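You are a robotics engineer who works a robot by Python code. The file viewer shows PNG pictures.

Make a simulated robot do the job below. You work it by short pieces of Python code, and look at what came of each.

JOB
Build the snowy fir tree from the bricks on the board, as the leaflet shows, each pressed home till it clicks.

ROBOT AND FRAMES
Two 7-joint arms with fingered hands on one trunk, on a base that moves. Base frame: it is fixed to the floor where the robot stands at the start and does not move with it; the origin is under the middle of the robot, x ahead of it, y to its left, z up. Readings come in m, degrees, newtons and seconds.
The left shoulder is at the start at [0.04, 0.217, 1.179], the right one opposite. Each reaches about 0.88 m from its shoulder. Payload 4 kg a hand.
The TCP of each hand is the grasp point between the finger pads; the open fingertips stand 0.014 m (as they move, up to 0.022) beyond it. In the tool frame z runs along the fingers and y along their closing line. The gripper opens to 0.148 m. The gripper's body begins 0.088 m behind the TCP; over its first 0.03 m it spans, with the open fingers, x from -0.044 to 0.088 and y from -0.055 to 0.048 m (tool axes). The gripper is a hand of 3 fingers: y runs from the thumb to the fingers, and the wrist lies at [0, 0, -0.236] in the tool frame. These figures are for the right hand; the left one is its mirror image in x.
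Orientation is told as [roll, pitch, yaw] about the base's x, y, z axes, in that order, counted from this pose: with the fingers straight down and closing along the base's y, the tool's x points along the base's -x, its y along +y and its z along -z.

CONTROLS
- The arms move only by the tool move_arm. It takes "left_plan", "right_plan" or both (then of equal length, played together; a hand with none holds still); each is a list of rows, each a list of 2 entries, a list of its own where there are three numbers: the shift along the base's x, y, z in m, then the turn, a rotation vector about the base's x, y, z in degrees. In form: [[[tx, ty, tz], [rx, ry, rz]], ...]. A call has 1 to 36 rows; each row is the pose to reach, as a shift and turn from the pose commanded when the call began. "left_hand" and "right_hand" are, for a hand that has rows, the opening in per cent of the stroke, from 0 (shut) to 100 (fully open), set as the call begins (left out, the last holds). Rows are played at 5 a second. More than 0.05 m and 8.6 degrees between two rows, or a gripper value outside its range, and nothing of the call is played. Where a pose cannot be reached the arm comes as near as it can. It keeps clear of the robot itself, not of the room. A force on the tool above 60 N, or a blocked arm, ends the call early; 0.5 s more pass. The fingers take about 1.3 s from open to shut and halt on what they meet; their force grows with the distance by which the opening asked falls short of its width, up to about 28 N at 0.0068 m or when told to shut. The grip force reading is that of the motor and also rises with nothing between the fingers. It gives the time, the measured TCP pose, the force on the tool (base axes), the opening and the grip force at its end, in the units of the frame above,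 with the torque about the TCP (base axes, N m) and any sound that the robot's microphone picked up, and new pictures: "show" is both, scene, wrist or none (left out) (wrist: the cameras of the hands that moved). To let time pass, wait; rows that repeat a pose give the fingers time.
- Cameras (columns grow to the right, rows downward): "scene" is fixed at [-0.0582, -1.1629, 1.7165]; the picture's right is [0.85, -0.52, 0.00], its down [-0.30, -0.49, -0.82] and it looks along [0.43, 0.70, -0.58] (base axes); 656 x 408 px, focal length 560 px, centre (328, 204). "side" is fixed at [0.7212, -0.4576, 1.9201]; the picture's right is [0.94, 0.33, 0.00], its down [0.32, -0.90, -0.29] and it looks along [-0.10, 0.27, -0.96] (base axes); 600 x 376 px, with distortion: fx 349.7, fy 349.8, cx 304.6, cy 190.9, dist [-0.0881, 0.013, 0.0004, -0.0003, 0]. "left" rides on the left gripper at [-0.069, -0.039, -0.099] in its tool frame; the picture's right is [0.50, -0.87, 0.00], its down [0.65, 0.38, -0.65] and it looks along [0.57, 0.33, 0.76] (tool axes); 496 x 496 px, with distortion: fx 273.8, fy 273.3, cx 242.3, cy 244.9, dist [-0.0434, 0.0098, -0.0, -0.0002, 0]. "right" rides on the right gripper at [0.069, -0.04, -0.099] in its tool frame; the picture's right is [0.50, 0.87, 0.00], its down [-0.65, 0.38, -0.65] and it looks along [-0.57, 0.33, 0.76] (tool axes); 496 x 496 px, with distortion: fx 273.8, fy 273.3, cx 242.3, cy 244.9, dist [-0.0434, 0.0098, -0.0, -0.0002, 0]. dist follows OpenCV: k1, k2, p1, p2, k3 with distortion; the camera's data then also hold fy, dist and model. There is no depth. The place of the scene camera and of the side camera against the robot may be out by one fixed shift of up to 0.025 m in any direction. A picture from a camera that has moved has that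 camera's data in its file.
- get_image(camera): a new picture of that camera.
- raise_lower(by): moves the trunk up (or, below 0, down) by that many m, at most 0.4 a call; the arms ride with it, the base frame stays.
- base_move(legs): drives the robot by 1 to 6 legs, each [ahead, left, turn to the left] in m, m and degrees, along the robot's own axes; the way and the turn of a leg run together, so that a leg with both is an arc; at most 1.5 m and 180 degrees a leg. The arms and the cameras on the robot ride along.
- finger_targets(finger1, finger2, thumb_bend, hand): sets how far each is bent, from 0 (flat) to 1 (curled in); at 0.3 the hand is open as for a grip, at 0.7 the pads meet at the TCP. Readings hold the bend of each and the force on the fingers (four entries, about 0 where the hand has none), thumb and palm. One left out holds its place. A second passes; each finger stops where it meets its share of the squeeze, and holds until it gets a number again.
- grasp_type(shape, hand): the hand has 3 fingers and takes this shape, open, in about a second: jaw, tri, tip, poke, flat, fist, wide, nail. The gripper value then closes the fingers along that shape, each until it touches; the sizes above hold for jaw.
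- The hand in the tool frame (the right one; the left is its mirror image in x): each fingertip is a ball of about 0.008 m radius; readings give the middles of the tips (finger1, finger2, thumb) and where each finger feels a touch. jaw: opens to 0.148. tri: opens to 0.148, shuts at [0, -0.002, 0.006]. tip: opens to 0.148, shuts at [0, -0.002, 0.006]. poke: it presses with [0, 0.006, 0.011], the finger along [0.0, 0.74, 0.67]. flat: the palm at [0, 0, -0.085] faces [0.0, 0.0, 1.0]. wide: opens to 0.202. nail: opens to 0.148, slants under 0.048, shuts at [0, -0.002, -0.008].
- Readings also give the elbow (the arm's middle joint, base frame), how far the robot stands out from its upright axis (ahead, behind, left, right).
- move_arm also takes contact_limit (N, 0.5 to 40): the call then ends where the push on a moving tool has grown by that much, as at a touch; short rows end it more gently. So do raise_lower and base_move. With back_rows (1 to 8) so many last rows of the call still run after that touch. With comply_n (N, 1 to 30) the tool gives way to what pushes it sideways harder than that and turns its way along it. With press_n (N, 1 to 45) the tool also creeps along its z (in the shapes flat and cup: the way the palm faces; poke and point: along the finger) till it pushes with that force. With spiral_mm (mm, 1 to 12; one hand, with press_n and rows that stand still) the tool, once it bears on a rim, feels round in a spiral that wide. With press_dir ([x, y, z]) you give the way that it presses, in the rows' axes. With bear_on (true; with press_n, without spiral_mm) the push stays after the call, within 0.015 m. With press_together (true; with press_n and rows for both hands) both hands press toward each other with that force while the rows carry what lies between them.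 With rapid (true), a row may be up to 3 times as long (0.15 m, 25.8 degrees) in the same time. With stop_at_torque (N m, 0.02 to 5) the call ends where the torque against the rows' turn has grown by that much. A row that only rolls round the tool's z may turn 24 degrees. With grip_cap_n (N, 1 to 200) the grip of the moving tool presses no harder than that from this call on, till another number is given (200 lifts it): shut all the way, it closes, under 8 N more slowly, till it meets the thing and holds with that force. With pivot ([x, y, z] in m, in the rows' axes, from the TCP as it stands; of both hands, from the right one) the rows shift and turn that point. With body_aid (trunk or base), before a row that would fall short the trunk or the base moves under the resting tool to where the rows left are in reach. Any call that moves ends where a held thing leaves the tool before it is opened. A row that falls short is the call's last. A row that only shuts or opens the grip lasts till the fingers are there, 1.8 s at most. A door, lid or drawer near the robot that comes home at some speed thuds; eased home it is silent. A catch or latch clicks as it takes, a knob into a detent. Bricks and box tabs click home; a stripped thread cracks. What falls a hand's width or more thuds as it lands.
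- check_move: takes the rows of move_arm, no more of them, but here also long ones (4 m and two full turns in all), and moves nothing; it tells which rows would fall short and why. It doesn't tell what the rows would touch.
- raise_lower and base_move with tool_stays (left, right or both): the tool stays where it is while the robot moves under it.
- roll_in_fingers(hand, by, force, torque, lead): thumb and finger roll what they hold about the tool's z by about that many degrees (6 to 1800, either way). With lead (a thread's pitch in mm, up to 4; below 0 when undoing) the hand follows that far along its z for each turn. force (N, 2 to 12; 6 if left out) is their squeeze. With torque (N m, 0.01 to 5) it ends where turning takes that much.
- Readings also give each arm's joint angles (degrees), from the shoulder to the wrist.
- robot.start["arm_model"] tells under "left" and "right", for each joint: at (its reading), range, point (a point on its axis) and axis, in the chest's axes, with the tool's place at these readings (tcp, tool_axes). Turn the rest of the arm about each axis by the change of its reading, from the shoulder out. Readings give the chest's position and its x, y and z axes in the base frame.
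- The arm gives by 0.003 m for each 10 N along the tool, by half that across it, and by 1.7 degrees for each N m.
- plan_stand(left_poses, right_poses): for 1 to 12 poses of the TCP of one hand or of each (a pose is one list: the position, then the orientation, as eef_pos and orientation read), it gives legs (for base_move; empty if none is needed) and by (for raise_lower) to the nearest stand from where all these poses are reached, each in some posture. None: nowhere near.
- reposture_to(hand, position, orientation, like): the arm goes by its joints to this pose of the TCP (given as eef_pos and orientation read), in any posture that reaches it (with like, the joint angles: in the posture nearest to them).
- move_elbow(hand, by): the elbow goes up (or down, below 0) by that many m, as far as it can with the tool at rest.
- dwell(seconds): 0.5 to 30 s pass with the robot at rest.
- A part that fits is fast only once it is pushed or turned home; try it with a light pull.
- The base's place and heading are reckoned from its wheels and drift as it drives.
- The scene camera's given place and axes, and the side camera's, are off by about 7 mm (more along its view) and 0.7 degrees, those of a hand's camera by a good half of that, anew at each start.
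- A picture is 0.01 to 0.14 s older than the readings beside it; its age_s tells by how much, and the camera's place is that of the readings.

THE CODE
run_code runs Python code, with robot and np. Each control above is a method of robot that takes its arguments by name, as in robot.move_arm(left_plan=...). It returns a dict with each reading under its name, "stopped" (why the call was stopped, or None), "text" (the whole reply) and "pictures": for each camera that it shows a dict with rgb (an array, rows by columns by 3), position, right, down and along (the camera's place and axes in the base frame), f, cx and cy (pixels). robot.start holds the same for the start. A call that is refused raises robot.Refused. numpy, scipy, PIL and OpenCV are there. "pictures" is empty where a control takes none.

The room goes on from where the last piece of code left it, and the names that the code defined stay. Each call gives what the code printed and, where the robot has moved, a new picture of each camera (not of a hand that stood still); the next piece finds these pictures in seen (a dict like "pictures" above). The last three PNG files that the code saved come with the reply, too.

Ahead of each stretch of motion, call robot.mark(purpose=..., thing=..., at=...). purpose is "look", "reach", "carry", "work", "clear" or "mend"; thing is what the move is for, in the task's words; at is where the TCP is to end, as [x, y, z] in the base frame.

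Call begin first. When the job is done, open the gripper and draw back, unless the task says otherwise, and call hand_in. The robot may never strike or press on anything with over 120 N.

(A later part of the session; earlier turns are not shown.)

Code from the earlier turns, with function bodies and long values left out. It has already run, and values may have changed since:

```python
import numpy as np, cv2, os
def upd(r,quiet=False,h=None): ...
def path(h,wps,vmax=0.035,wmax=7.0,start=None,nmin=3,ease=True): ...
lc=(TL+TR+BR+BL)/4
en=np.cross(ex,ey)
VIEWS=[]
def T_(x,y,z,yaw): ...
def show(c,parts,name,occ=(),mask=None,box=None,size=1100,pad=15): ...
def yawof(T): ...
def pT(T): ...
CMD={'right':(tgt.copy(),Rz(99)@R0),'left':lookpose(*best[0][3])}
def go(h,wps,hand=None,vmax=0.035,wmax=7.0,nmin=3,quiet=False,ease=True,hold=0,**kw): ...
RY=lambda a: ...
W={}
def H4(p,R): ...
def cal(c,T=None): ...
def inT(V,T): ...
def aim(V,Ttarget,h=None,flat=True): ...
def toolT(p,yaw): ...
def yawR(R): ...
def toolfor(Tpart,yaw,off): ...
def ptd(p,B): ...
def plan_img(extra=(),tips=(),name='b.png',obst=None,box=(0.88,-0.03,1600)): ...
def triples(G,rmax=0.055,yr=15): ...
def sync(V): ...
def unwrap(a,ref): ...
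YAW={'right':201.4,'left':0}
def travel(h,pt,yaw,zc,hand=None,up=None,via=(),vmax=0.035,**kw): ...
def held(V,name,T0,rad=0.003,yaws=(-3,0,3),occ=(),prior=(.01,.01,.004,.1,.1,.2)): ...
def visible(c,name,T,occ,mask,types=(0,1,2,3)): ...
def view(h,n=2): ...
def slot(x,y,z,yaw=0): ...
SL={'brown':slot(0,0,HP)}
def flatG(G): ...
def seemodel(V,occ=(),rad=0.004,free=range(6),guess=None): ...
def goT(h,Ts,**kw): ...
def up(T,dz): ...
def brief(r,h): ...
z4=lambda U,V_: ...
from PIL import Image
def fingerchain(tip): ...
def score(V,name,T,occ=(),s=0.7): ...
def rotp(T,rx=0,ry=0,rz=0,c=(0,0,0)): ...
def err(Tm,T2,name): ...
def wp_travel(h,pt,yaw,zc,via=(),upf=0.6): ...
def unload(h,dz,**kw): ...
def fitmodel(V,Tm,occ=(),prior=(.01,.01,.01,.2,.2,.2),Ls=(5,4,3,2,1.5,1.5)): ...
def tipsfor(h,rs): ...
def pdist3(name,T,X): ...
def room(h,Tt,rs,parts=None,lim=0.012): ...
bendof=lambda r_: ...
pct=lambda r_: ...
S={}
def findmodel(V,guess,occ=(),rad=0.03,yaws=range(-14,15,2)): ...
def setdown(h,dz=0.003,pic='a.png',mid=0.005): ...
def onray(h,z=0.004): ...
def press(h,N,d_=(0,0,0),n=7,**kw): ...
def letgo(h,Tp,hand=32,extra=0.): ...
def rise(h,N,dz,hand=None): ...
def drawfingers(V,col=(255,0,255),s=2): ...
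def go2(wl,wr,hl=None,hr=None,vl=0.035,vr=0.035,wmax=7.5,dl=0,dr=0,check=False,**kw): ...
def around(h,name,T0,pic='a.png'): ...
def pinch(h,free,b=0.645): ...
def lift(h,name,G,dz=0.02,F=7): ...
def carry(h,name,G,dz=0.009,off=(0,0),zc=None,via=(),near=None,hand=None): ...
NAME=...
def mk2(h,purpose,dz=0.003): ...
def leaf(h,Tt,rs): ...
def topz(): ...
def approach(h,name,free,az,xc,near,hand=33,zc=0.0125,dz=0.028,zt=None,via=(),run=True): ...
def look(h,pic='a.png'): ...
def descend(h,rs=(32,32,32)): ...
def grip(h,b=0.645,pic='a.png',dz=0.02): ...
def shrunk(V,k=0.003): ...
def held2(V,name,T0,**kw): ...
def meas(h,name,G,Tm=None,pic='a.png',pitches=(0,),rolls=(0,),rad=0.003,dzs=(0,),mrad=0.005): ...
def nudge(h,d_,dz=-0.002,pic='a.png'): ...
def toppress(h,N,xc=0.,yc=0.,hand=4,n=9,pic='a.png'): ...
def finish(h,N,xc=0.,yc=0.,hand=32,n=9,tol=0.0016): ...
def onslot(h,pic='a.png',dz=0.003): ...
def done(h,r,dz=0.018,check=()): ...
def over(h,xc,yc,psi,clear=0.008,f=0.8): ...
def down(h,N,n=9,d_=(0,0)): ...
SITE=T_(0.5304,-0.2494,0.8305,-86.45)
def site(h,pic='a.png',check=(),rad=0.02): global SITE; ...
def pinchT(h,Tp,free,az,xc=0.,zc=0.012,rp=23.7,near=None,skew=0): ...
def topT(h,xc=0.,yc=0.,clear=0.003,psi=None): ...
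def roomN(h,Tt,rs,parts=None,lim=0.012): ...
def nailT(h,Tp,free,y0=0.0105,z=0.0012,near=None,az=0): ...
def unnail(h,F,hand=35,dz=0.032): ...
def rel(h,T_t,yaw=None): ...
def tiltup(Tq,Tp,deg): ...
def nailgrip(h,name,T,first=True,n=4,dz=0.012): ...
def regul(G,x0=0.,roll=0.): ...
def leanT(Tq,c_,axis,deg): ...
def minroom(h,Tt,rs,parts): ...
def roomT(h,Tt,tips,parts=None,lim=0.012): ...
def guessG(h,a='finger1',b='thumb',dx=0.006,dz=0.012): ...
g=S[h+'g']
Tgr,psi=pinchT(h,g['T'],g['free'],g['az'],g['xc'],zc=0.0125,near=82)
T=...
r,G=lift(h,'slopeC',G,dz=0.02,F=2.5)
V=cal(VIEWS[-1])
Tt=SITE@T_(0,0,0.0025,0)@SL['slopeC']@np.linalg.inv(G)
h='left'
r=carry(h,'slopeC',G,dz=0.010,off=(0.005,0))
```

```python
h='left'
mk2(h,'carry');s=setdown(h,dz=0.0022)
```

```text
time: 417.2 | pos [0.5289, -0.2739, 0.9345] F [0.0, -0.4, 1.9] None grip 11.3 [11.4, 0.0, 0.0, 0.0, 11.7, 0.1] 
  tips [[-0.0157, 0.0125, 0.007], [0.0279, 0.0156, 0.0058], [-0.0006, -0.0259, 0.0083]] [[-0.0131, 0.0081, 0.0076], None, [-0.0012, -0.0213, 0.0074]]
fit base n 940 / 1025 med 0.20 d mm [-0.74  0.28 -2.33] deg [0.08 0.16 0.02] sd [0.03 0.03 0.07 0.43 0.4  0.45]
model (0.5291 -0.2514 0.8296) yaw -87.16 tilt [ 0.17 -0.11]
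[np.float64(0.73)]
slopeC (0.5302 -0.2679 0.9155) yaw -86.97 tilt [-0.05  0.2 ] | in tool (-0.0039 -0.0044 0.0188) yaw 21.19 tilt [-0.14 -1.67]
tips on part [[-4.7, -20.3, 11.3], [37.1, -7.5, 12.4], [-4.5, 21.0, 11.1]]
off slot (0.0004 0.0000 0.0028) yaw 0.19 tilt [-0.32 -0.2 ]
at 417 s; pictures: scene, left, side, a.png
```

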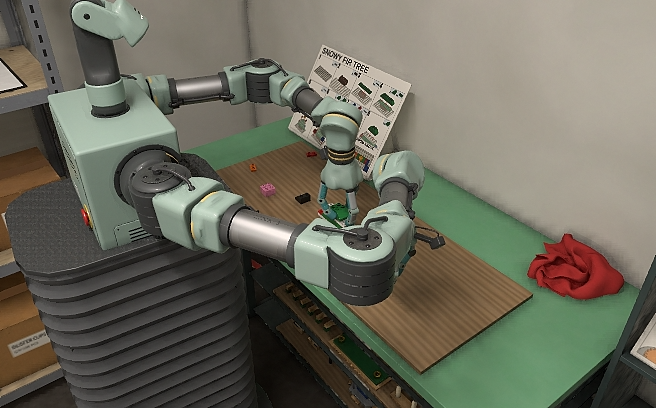

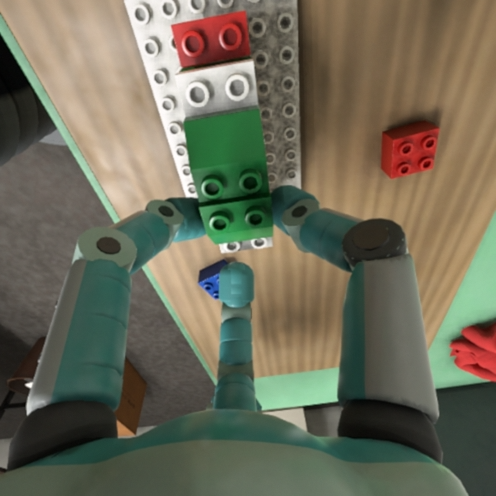

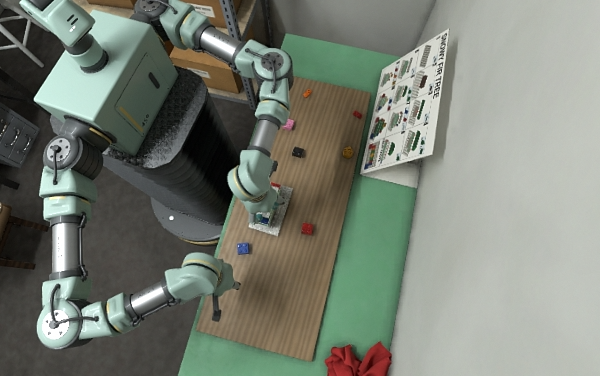

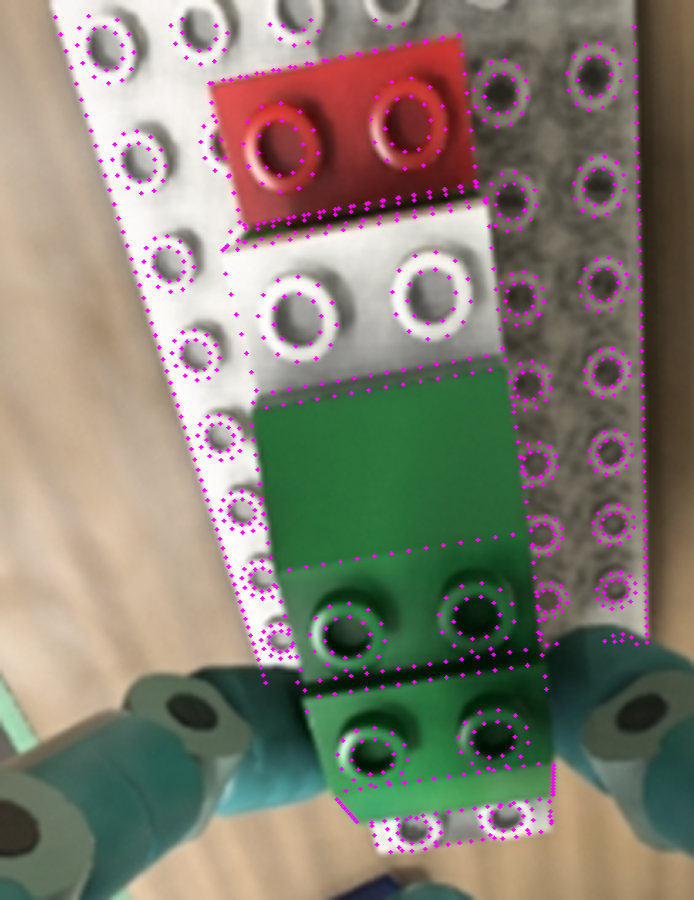

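```python
h='left'
r=finish(h,18,xc=-0.0025,hand=37)
ok=done(h,r,check=('slopeA',))
if ok: YAW[h]=unwrap(yawR(CMD[h][1]),YAW[h])
```

```text
time: 419.7 | pos [0.5325, -0.2678, 0.9611] F [-1.1, -0.3, -0.4] None grip 0.1 [0.0, 0.1, 0.0, 0.0, 0.1, 0.0] 
  tips [[-0.031, 0.0183, 0.005], [0.0303, 0.0178, 0.0061], [0.0003, -0.0346, 0.0054]] 
fit base n 1209 / 1330 med 0.21 d mm [0.69 1.05 2.34] deg [-0.12 -0.12  0.07] sd [0.03 0.03 0.07 0.43 0.43 0.43]
model (0.5293 -0.2520 0.8319) yaw -87.09 tilt [0.05 0.01]
[np.float64(0.78)]
slopeC (0.5304 -0.2683 0.9175) yaw -87.23 tilt [-0.85  0.25] | in tool (0.0022 0.0019 0.0448) yaw 29.66 tilt [-0.66  0.17]
tips on part [[-20.4, -30.4, 40.3], [32.6, 0.4, 38.5], [-19.4, 31.1, 39.4]]
off slot (0.0004 0.0002 0.0023) yaw -0.14 tilt [-0.28 -0.88]
time: 420.8 | pos [0.5317, -0.2657, 0.9603] F [-0.4, 0.9, -0.6] None grip 0.0 [0.1, 0.0, 0.0, 0.1, 0.0, 0.0] 
  tips [[-0.01, 0.0058, 0.0051], [0.009, 0.0052, 0.0053], [0.0001, -0.009, 0.0058]] 
time: 423.0 | heard: click | pos [0.5321, -0.2658, 0.9532] F [-0.2, 2.4, 18.4] [0.14, 2.11, 15.63] grip 0.0 [5.2, 0.1, 0.0, 0.1, 12.8, 0.0] 
  tips [[-0.0083, 0.0064, 0.006], [0.0086, 0.0051, 0.0064], [-0.0005, -0.0104, 0.0055]] [[-0.0084, 0.0033, 0.0139], None, [-0.0012, -0.0109, 0.0135]]
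time: 424.4 | pos [0.533, -0.2676, 0.9724] F [-0.2, 0.1, 0.3] None grip 0.1 [0.0, 0.0, 0.0, 0.0, 0.1, 0.0] 
  tips [[-0.0097, 0.0046, 0.0057], [0.0086, 0.0051, 0.0064], [0.0, -0.0109, 0.0054]] 
fit base n 1222 / 1367 med 0.21 d mm [-0.58  0.7   0.15] deg [0.11 0.09 0.08] sd [0.03 0.03 0.09 0.46 0.43 0.44]
model (0.5299 -0.2510 0.8306) yaw -87.28 tilt [ 0.09 -0.11]
score 0.72
slopeC dz mm -0.25 score 0.53
slopeA dz mm -0.24 score 0.63
at 424 s; pictures: scene, left, side, a.png
```

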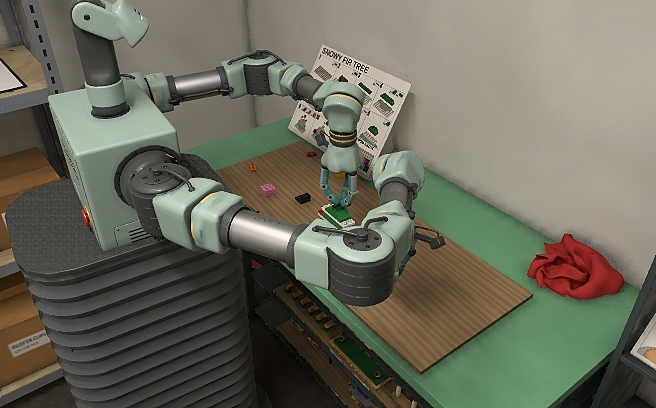

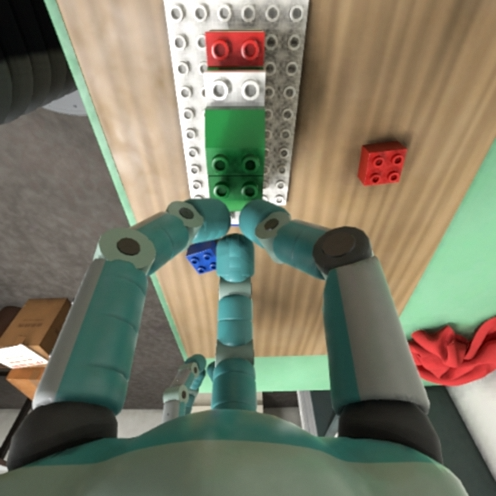

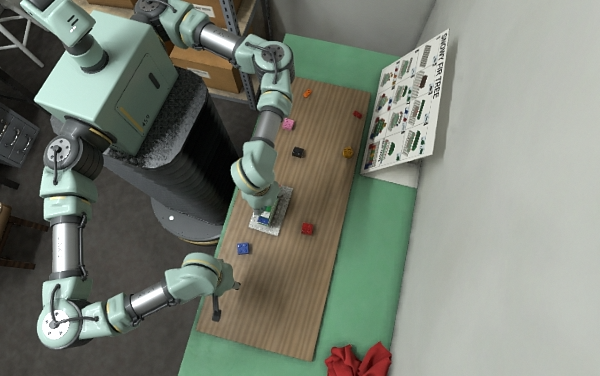

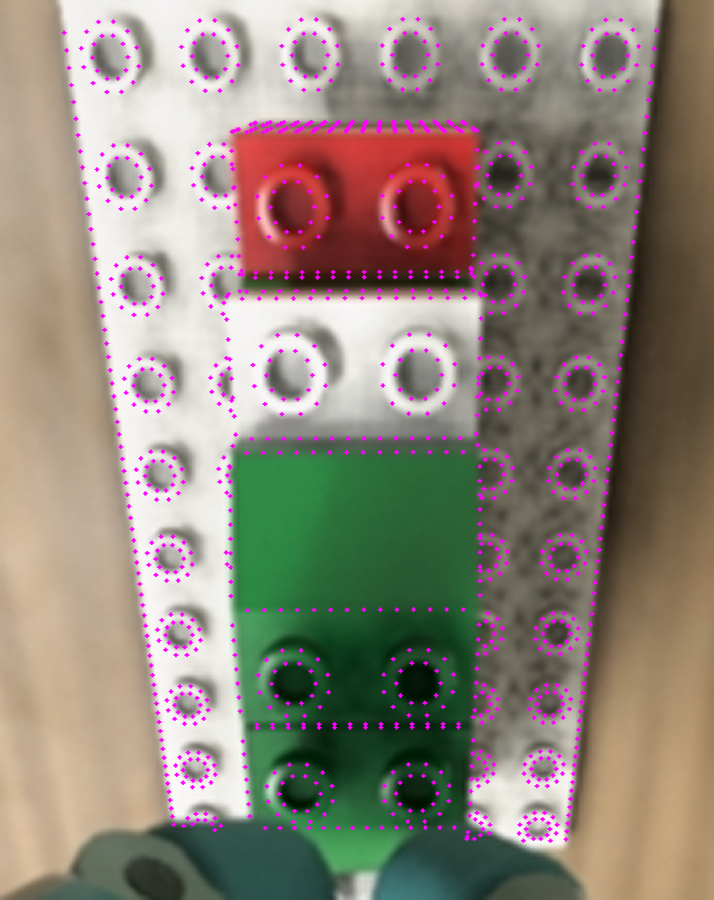

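```python
h='left';print(pT(W['yellow']),YAW)
for ps in range(40,200,15):
    Tg=H4(W['yellow'][:3,3]+[0,0,0.0185],RY(ps));print(ps,leaf(h,Tg,(32,32,32)),leaf(h,up(Tg,0.05),(32,32,32)),room(h,Tg,(32,32,32)))
print(lc,en)
c=robot.get_image(camera='side')['pictures']['side'];im=Image.fromarray(c['rgb']).crop((250,60,460,260)).resize((1050,1000),Image.BICUBIC);im.save('a.png')
```

```text
(0.7031 0.0070 0.8301) yaw 43.71 tilt [-0.08  0.08] {'right': 87.5, 'left': np.float64(122.42635165363072)}
40 14.0 39.5 [('finger1', 'yellow', np.float64(6.7)), ('finger2', 'yellow', np.float64(6.7)), ('thumb', 'yellow', np.float64(6.7))]
55 17.3 42.8 [('finger1', 'yellow', np.float64(6.7)), ('finger2', 'yellow', np.float64(6.7)), ('thumb', 'yellow', np.float64(6.7))]
70 25.3 50.8 [('finger1', 'yellow', np.float64(6.7)), ('finger2', 'yellow', np.float64(6.7)), ('thumb', 'yellow', np.float64(6.7))]
85 22.9 48.4 [('finger1', 'yellow', np.float64(6.7)), ('finger2', 'yellow', np.float64(6.7)), ('thumb', 'yellow', np.float64(6.7))]
100 22.3 47.9 [('finger1', 'yellow', np.float64(6.7)), ('finger2', 'yellow', np.float64(6.7)), ('thumb', 'yellow', np.float64(6.7))]
115 24.3 49.9 [('finger1', 'yellow', np.float64(6.7)), ('finger2', 'yellow', np.float64(6.7)), ('thumb', 'yellow', np.float64(6.7))]
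130 28.7 54.2 [('finger1', 'yellow', np.float64(6.7)), ('finger2', 'yellow', np.float64(6.7)), ('thumb', 'yellow', np.float64(6.7))]
145 33.9 59.5 [('finger1', 'yellow', np.float64(6.7)), ('finger2', 'yellow', np.float64(6.7)), ('thumb', 'yellow', np.float64(6.7))]
160 36.3 61.9 [('finger1', 'yellow', np.float64(6.7)), ('finger2', 'yellow', np.float64(6.7)), ('thumb', 'yellow', np.float64(6.7))]
175 31.0 56.5 [('finger1', 'yellow', np.float64(6.7)), ('finger2', 'yellow', np.float64(6.7)), ('thumb', 'yellow', np.float64(6.7))]
190 25.9 51.4 [('finger1', 'yellow', np.float64(6.7)), ('finger2', 'yellow', np.float64(6.7)), ('thumb', 'yellow', np.float64(6.7))]
[0.8234 0.184  0.9536] [ 0.8555  0.0848 -0.5108]
at 424 s; pictures: a.png
```

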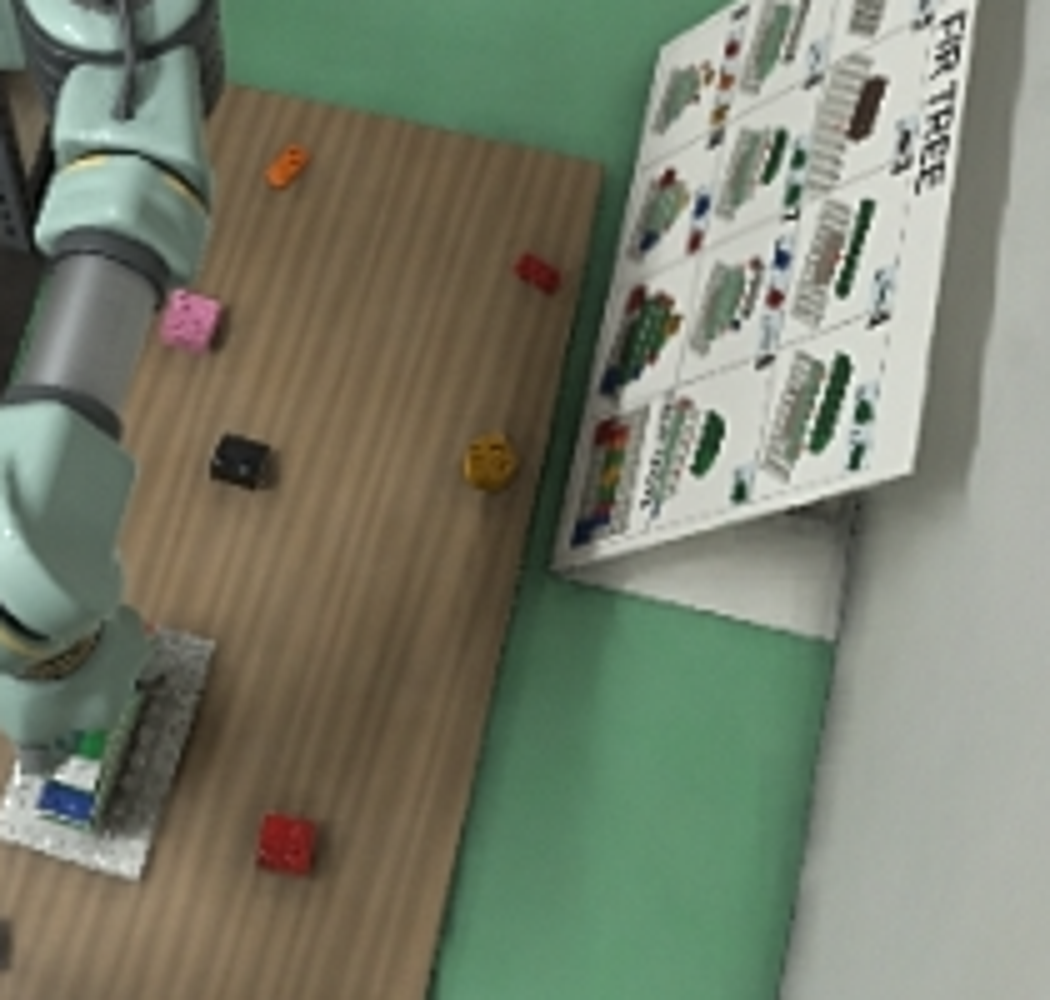

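```python
h='left'
Tg=H4(W['yellow'][:3,3]+[0,0,0.0185],RY(133.7));Th=up(Tg,0.028)
wps=wp_travel(h,Th[:3,3],133.7,0.972)
rows=path(h,wps,0.035,7.0,start=CMD[h]);t=robot.check_move(left_plan=rows)['text'];print(len(rows),t.split('\n')[0]);assert 'every row is in reach' in t
S['leftg']=dict(name='yellow',free='thumb',az=0,xc=0,zc=0.0125,psi=133.7)
robot.mark(purpose='reach',thing=NAME['yellow'],at=[float(x) for x in Tg[:3,3]])
r=go(h,wps,hand=31,quiet=True);YAW[h]=133.7;brief(r,h);T=look(h)
```

```text
14 every row is in reach
time: 427.7 | pos [0.7026, 0.0067, 0.8786] F [0.3, 0.4, 0.7] None grip 0.1 [0.1, 0.0, 0.0, 0.0, 0.1, 0.0] 
  tips [[-0.0257, 0.0153, 0.0056], [0.0275, 0.015, 0.0056], [0.0, -0.0307, 0.0063]] 
fit yellow n 139 / 144 med 0.17 d mm [ 0.09 -0.01  0.  ] deg [0.   0.   0.15] sd [0.05 0.05 4.85]
fit yellow n 139 / 144 med 0.15 d mm [ 0.27 -0.26 -0.69] deg [0. 0. 0.] sd [0.07 0.24 0.37 4.96]
(0.7020 0.0061 0.8294) yaw 43.86 tilt [-0.08  0.08] (0.0011 0.0013 0.0474) yaw -90.18 tilt [-0.33 -0.2 ] score 0.78
at 428 s; pictures: scene, left, side, a.png
```

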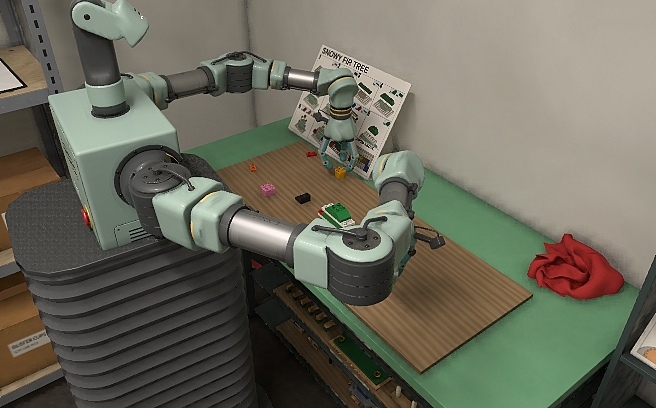

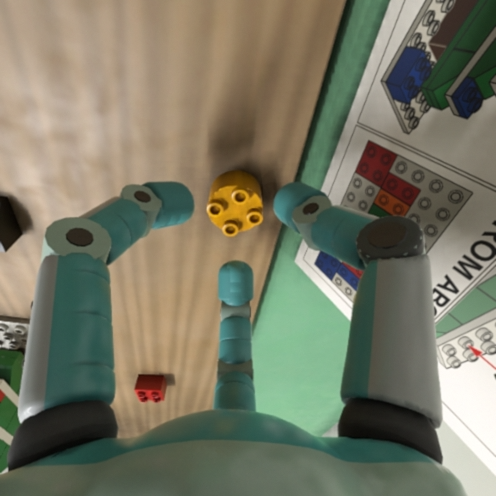

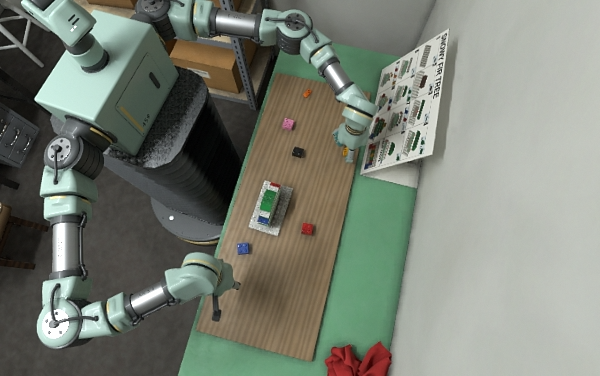

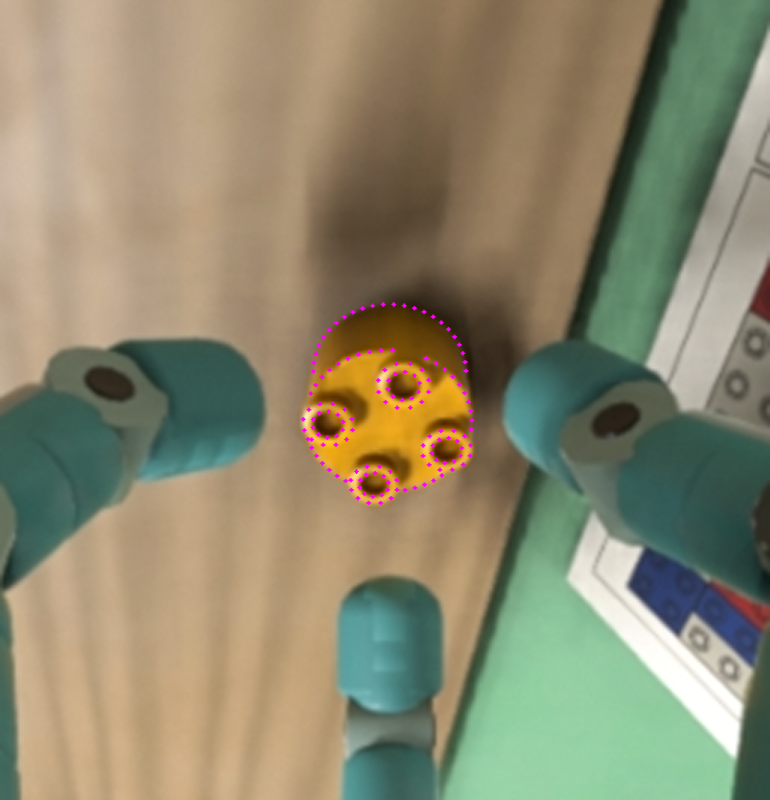

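```python
h='left';g=S[h+'g']
Tg=H4(g['T'][:3,3]+[0,0,0.0188],RY(133.8));dz=CMD[h][0][2]-Tg[2,3]
r=goT(h,[up(Tg,dz*0.7),Tg],vmax=0.011,quiet=True);brief(r,h);V,T=around(h,'yellow',g['T']);g['T']=T;g['G']=inT(V,T)
if max(r[h+'_finger forces'])<1 and abs(r[h+'_force'][2])<3:
    r=robot.finger_targets(hand=h,finger1=0.641,finger2=0.641,thumb_bend=0.637);upd(r,True);brief(r,h);print(r[h+'_bend'])
    V=view(h);sync(V);T,G=held2(V,'yellow',V['Tt']@g['G'],rad=0.005,dzs=(0,-0.002))
    show(V,[('yellow',T)],'a.png',mask=V['mask'],pad=60,size=800)
```

```text
time: 429.2 | pos [0.7042, 0.0051, 0.849] F [0.6, 0.5, 0.5] None grip 0.1 [0.1, 0.1, 0.0, 0.0, 0.0, 0.0] 
  tips [[-0.0257, 0.0153, 0.0056], [0.0275, 0.015, 0.0056], [0.0, -0.0307, 0.0063]] 
fit yellow n 138 / 143 med 0.16 d mm [0.04 0.81 0.66] deg [ 0.    0.   -0.11] sd [0.06 0.21 0.26 4.43]
(0.7019 0.0067 0.8301) yaw 43.75 tilt [-0.08  0.08] (-0.0005 0.0007 0.0180) yaw -90.01 tilt [0.33 0.1 ] 0.78
[[-14.6, 25.3, 12.3], [-14.3, -27.9, 12.6], [31.4, -0.4, 11.6]]
time: 430.3 | pos [0.7042, 0.0052, 0.849] F [0.5, 0.0, 0.3] [-0.21, -0.16, 0.0] grip 11.8 [9.3, 8.0, 0.1, 0.1, 6.2, 0.0] 
  tips [[-0.0177, 0.0096, 0.0069], [0.018, 0.0102, 0.0059], [0.0, -0.0227, 0.0047]] [[-0.0143, 0.0079, 0.0064], [0.014, 0.0075, 0.006], [-0.0001, -0.017, 0.0063]]
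[0.63, 0.63, 0.62]
[np.float64(0.81), np.float64(0.81)]
yellow (0.7033 0.0066 0.8304) yaw 44.12 tilt [-1.22 -0.15] | in tool (0.0007 -0.0002 0.0176) yaw -90.39 tilt [-0.3   1.09]
tips on part [[-9.4, 18.4, 11.0], [-10.2, -17.3, 11.8], [22.8, 0.4, 12.5]]
at 430 s; pictures: scene, left, side, a.png
```

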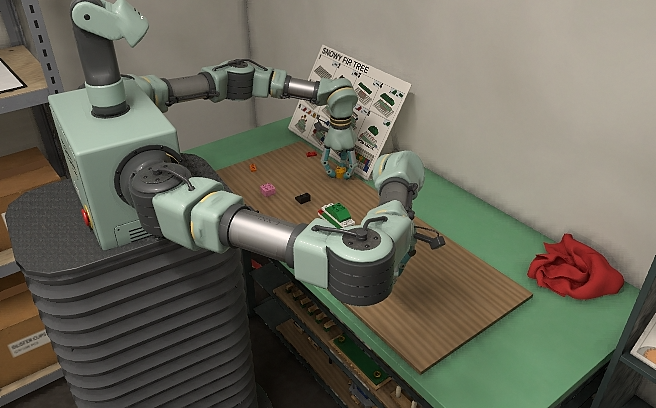

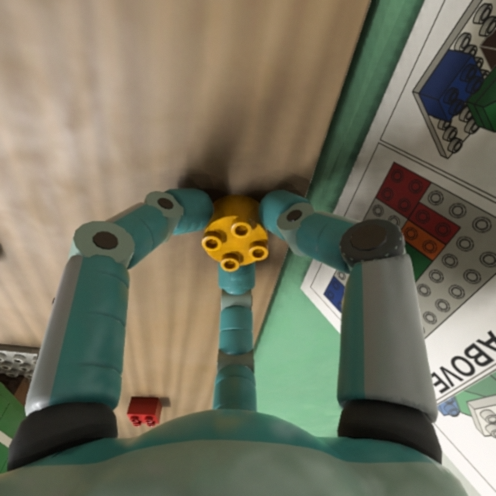

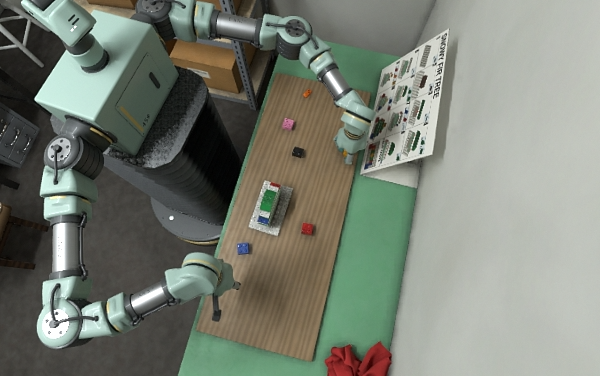

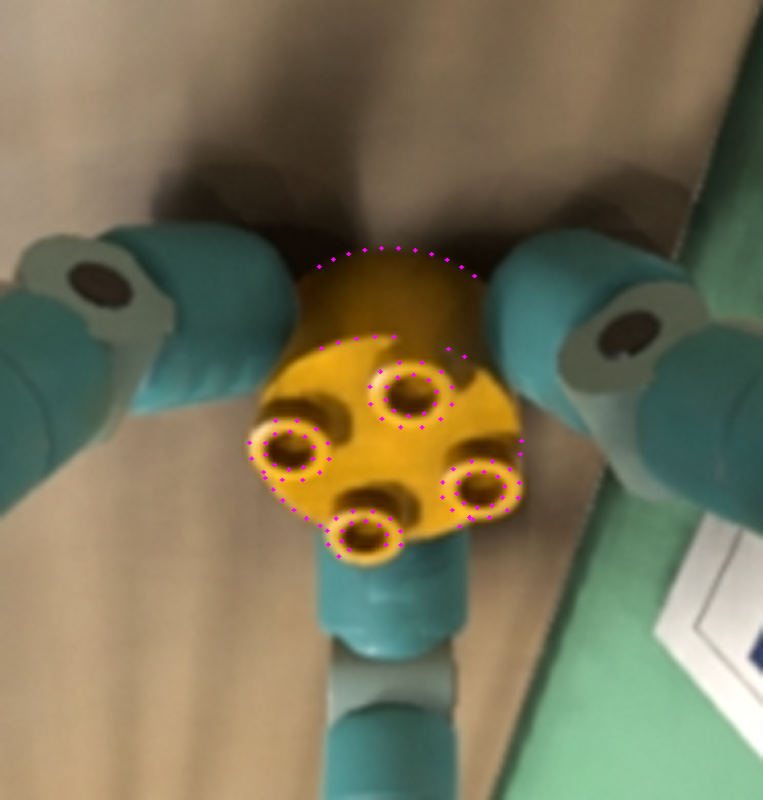

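```python
h='left'
SL['yellow']=T_(0,0,SL['yellow'][2,3],90)
r=carry(h,'yellow',G,dz=0.010)
s=meas(h,'yellow',G,mrad=0.006)
```

```text
14 rows, yaw 134 -> 92 zc 0.968 every row is in reach
time: 433.6 | pos [0.5302, -0.2529, 0.9611] F [-0.1, 0.4, -0.8] None grip 12.4 [9.5, 8.6, 0.0, 0.0, 6.6, 0.1] 
  tips [[-0.0177, 0.0096, 0.0069], [0.0186, 0.0106, 0.0066], [0.0, -0.0227, 0.0047]] [[-0.0138, 0.0081, 0.0069], [0.0134, 0.0085, 0.0062], [-0.0006, -0.0155, 0.0065]]
fit base n 1592 / 1761 med 0.26 d mm [ 0.27 -0.65  0.28] deg [-0.01  0.11  0.09] sd [0.03 0.03 0.11 0.56 0.52 0.44]
model (0.5300 -0.2518 0.8308) yaw -87.18 tilt [0.11 0.01]
[np.float64(0.74)]
yellow (0.5287 -0.2518 0.9436) yaw 2.11 tilt [ 0.2  -0.48] | in tool (0.0007 0.0003 0.0178) yaw -89.88 tilt [0.26 1.05]
tips on part [[-9.1, 18.4, 11.0], [-10.0, -17.9, 11.5], [23.3, 0.8, 12.7]]
off slot (-0.0015 0.0000 0.0104) yaw -0.71 tilt [ 0.06 -0.5 ]
at 434 s; pictures: scene, left, side, a.png
```

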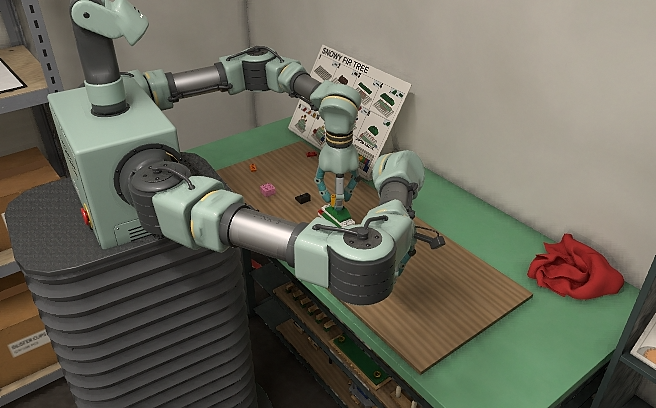

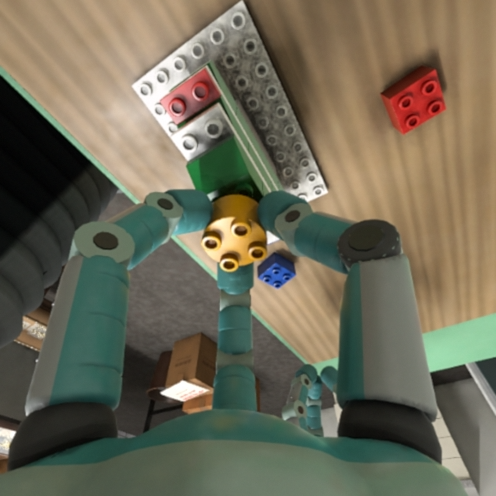

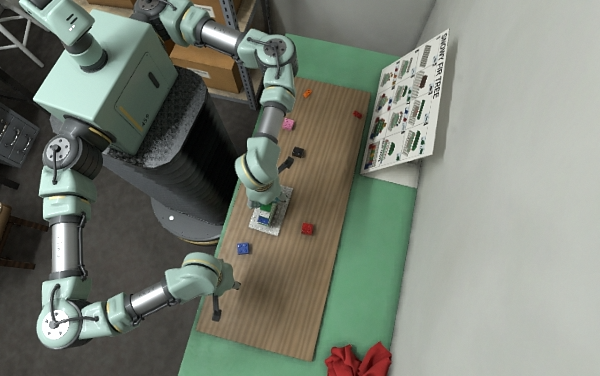

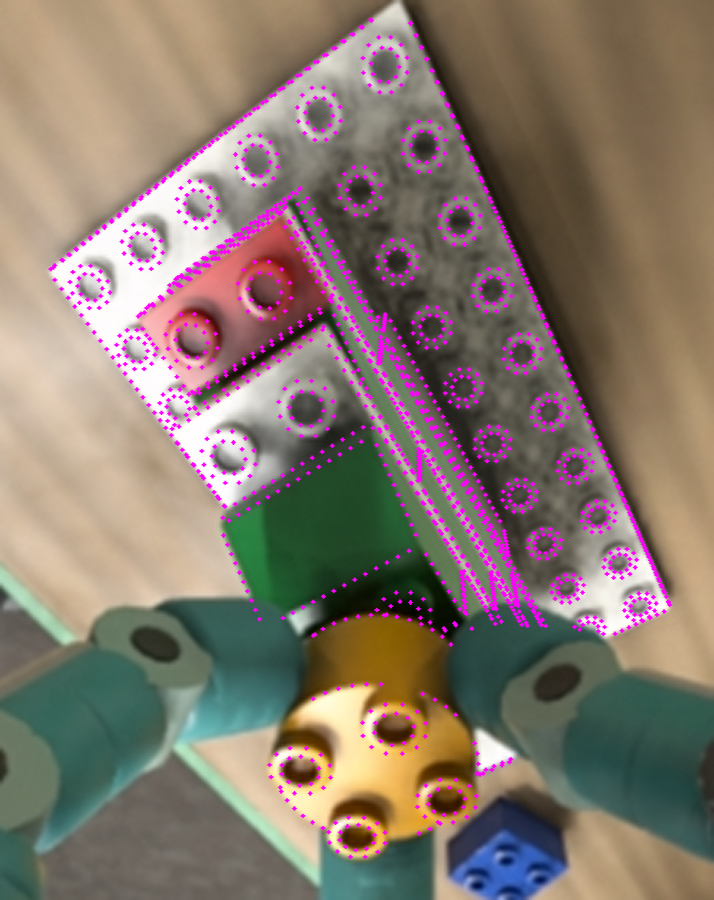

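```python
h='left'
mk2(h,'carry');s=setdown(h,dz=0.0022)
```

```text
time: 434.9 | pos [0.5328, -0.2514, 0.9541] F [0.3, -0.3, 2.3] None grip 12.5 [9.7, 8.8, 0.0, 0.0, 7.3, 0.1] 
  tips [[-0.0177, 0.0096, 0.0069], [0.0186, 0.0106, 0.0066], [0.0, -0.0227, 0.0047]] [[-0.0146, 0.0084, 0.0078], [0.0131, 0.0079, 0.0072], [-0.0005, -0.016, 0.0061]]
fit base n 1483 / 1672 med 0.25 d mm [-0.54  0.04 -0.39] deg [ 0.14 -0.09 -0.25] sd [0.03 0.03 0.1  0.57 0.54 0.44]
model (0.5322 -0.2502 0.8304) yaw -87.43 tilt [ 0.03 -0.13]
[np.float64(0.75)]
yellow (0.5321 -0.2506 0.9358) yaw 2.64 tilt [-0.04  0.12] | in tool (0.0008 0.0004 0.0178) yaw -89.50 tilt [0.11 1.13]
tips on part [[-9.1, 18.4, 11.0], [-9.8, -17.9, 11.4], [23.4, 1.0, 12.6]]
off slot (-0.0002 -0.0002 0.0030) yaw 0.07 tilt [-0.06  0.25]
at 435 s; pictures: scene, left, side, a.png
```

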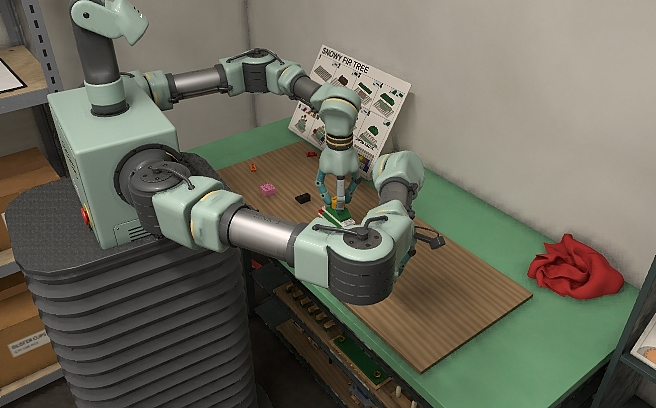

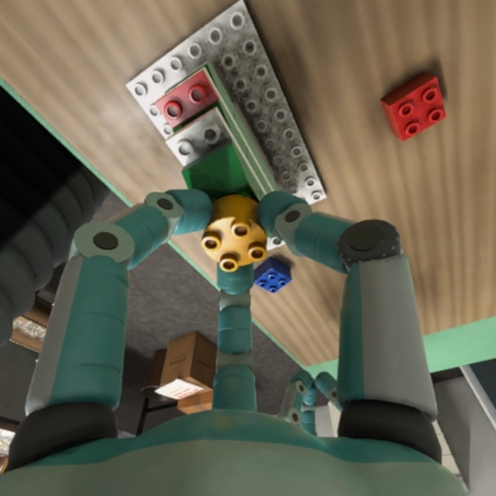

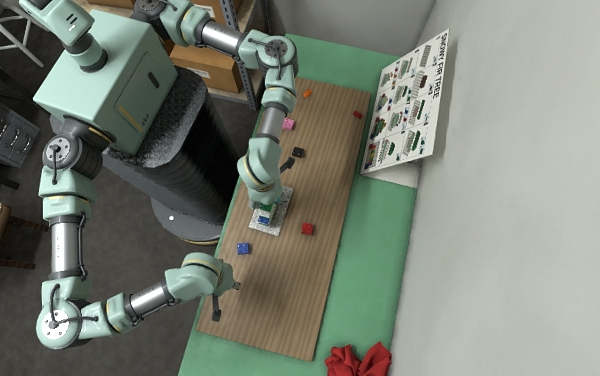

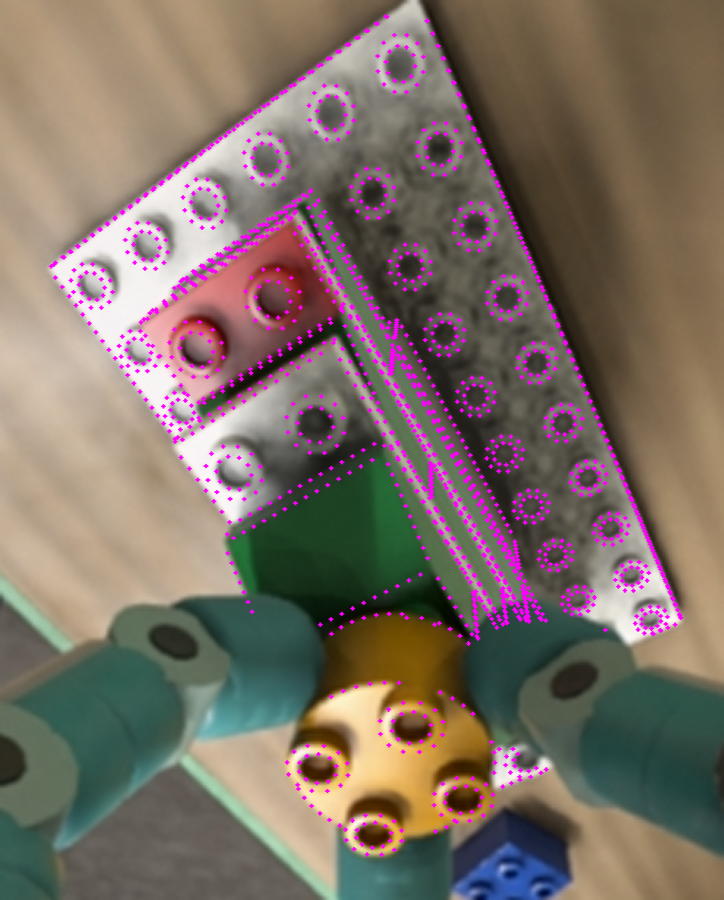

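```python
h='left'
r=finish(h,18,xc=-0.001,hand=31)
ok=done(h,r)
if ok: YAW[h]=unwrap(yawR(CMD[h][1]),YAW[h])
```

```text
time: 436.4 | pos [0.532, -0.2525, 0.9804] F [-0.3, -0.4, 0.2] None grip 0.1 [0.0, 0.0, 0.0, 0.0, 0.0, 0.0] 
  tips [[-0.0267, 0.0152, 0.0054], [0.0268, 0.0158, 0.0053], [-0.0001, -0.0309, 0.006]] 
fit base n 1607 / 1845 med 0.29 d mm [0.27 0.19 0.75] deg [-0.13  0.05  0.09] sd [0.03 0.03 0.11 0.6  0.55 0.47]
model (0.5323 -0.2502 0.8311) yaw -87.34 tilt [ 0.08 -0.  ]
[np.float64(0.7)]
yellow (0.5322 -0.2504 0.9361) yaw 2.62 tilt [-0.56 -0.03] | in tool (-0.0005 -0.0007 0.0439) yaw -89.98 tilt [-0.08  0.6 ]
tips on part [[-15.5, 26.1, 38.7], [-16.1, -27.4, 38.8], [30.6, -0.5, 37.6]]
off slot (-0.0002 -0.0002 0.0025) yaw -0.04 tilt [-0.64  0.01]
time: 438.4 | pos [0.5283, -0.2525, 0.9804] F [0.4, 0.0, 0.3] None grip 0.0 [0.0, 0.1, 0.1, 0.0, 0.0, 0.0] 
  tips [[-0.0086, 0.0048, 0.0061], [0.0091, 0.0051, 0.0047], [0.0005, -0.0107, 0.0059]] 
time: 440.3 | heard: click | pos [0.5303, -0.2513, 0.9724] F [-0.1, 0.7, 19.0] [0.16, 0.62, 14.29] grip 0.0 [3.5, 7.3, 0.0, 0.1, 7.8, 0.0] 
  tips [[-0.0088, 0.0054, 0.0053], [0.0091, 0.0051, 0.0047], [0.0002, -0.01, 0.0047]] [[-0.0076, 0.0046, 0.0142], [0.0075, 0.0048, 0.0139], [0.0035, -0.0104, 0.0142]]
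time: 441.5 | pos [0.5308, -0.2536, 0.9917] F [0.6, -0.2, 0.3] None grip 0.1 [0.1, 0.0, 0.0, 0.0, 0.1, 0.0] 
  tips [[-0.0098, 0.0058, 0.0055], [0.0105, 0.005, 0.0055], [0.0005, -0.0113, 0.006]] 
fit base n 1835 / 2080 med 0.33 d mm [ 0.47 -0.24  1.14] deg [ 0.11  0.13 -0.06] sd [0.03 0.03 0.11 0.52 0.5  0.45]
model (0.5306 -0.2510 0.8316) yaw -87.34 tilt [ 0.13 -0.11]
score 0.68
yellow dz mm -0.01 score 0.53
at 442 s; pictures: scene, left, side, a.png
```

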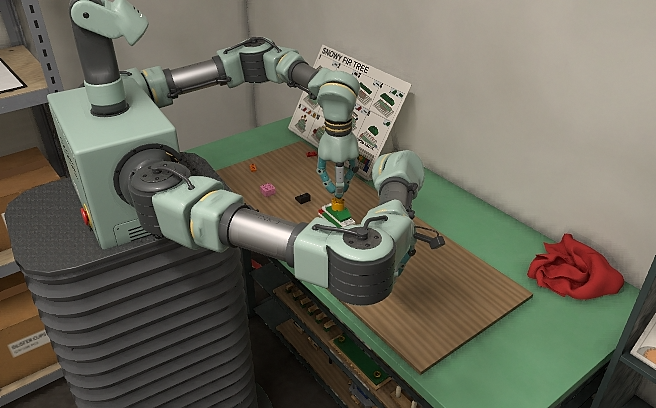

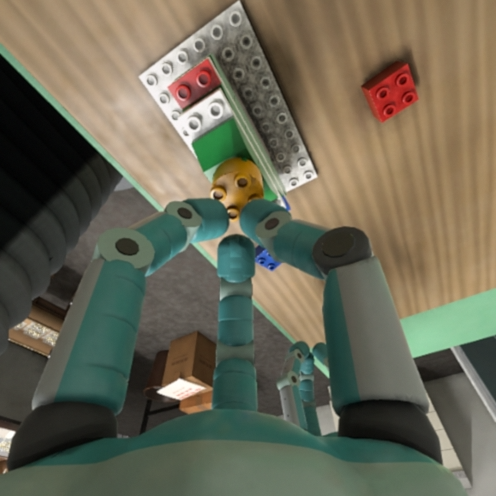

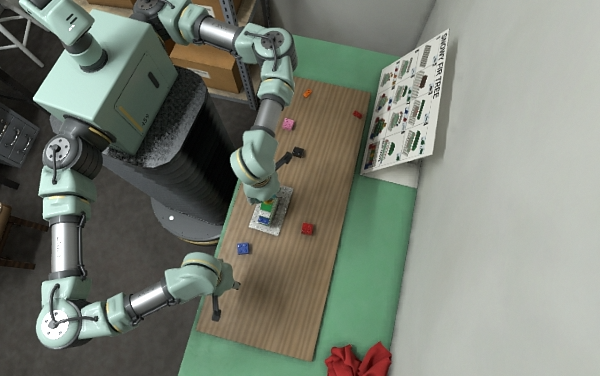

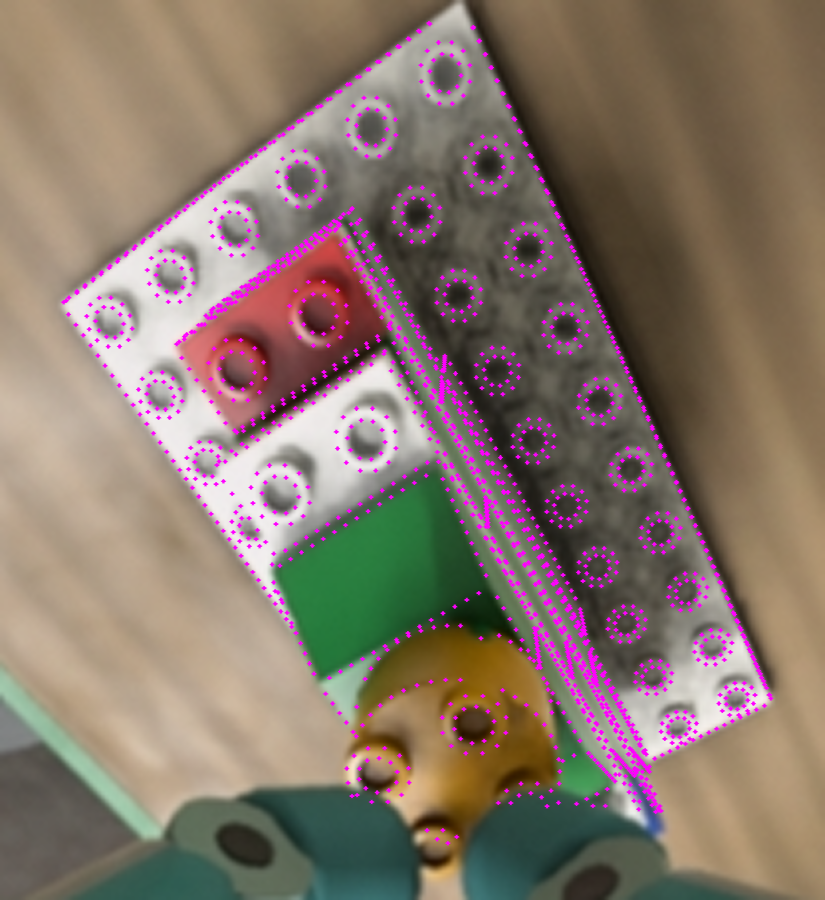

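```python
h='left'
W['orange']=W['orange']@T_(0,0,0,180);print(pT(W['orange']))
Tg,psi=nailT(h,W['orange'],'thumb',y0=0.011,near=72);print(psi,roomN(h,Tg,(29,29,29)))
Th=up(Tg,0.033);wps=wp_travel(h,Th[:3,3],psi,0.992)
wps=[((0.525,-0.15,0.99),RY(88)),((0.512,0.10,0.925),RY(75)),(Th[:3,3]+[0,-0.003,0.018],RY(psi)),(Th[:3,3],RY(psi))]
rows=path(h,wps,0.035,7.0,start=CMD[h]);t=robot.check_move(left_plan=rows)['text'];print(len(rows),t.split('\n')[0]);assert 'every row is in reach' in t
S['leftg']=dict(name='orange',free='thumb')
robot.mark(purpose='reach',thing=NAME['orange'],at=[float(x) for x in Tg[:3,3]])
r=robot.grasp_type(shape='nail',hand=h);upd(r,True)
r=go(h,wps,hand=28,quiet=True);YAW[h]=psi;brief(r,h);T=look(h)
```

```text
(0.5012 0.1788 0.8296) yaw -18.03 tilt [-0.08  0.08]
71.96527277940993 [('finger1', 'orange', 1.1), ('finger2', 'orange', 1.1)]
16 every row is in reach
time: 446.5 | pos [0.5118, 0.174, 0.8635] F [0.4, -0.5, 0.1] None grip 0.1 [0.0, 0.0, 0.0, 0.0, 0.0, 0.1] 
  tips [[-0.0239, 0.0141, -0.0077], [0.0252, 0.0141, -0.0084], [-0.0001, -0.029, -0.0078]] 
fit orange n 88 / 112 med 0.19 d mm [-0.23  0.14  0.  ] deg [0.   0.   0.66] sd [0.06 0.07 7.11]
fit orange n 88 / 112 med 0.18 d mm [ 0.2   0.21 -0.04] deg [ 0.    0.   -0.01] sd [0.36 0.24 0.6  7.11]
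(0.5010 0.1766 0.8295) yaw -17.38 tilt [-0.08  0.08] (0.0027 0.0119 0.0328) yaw -90.32 tilt [0.01 0.16] score 0.60
at 447 s; pictures: scene, left, side, a.png
```

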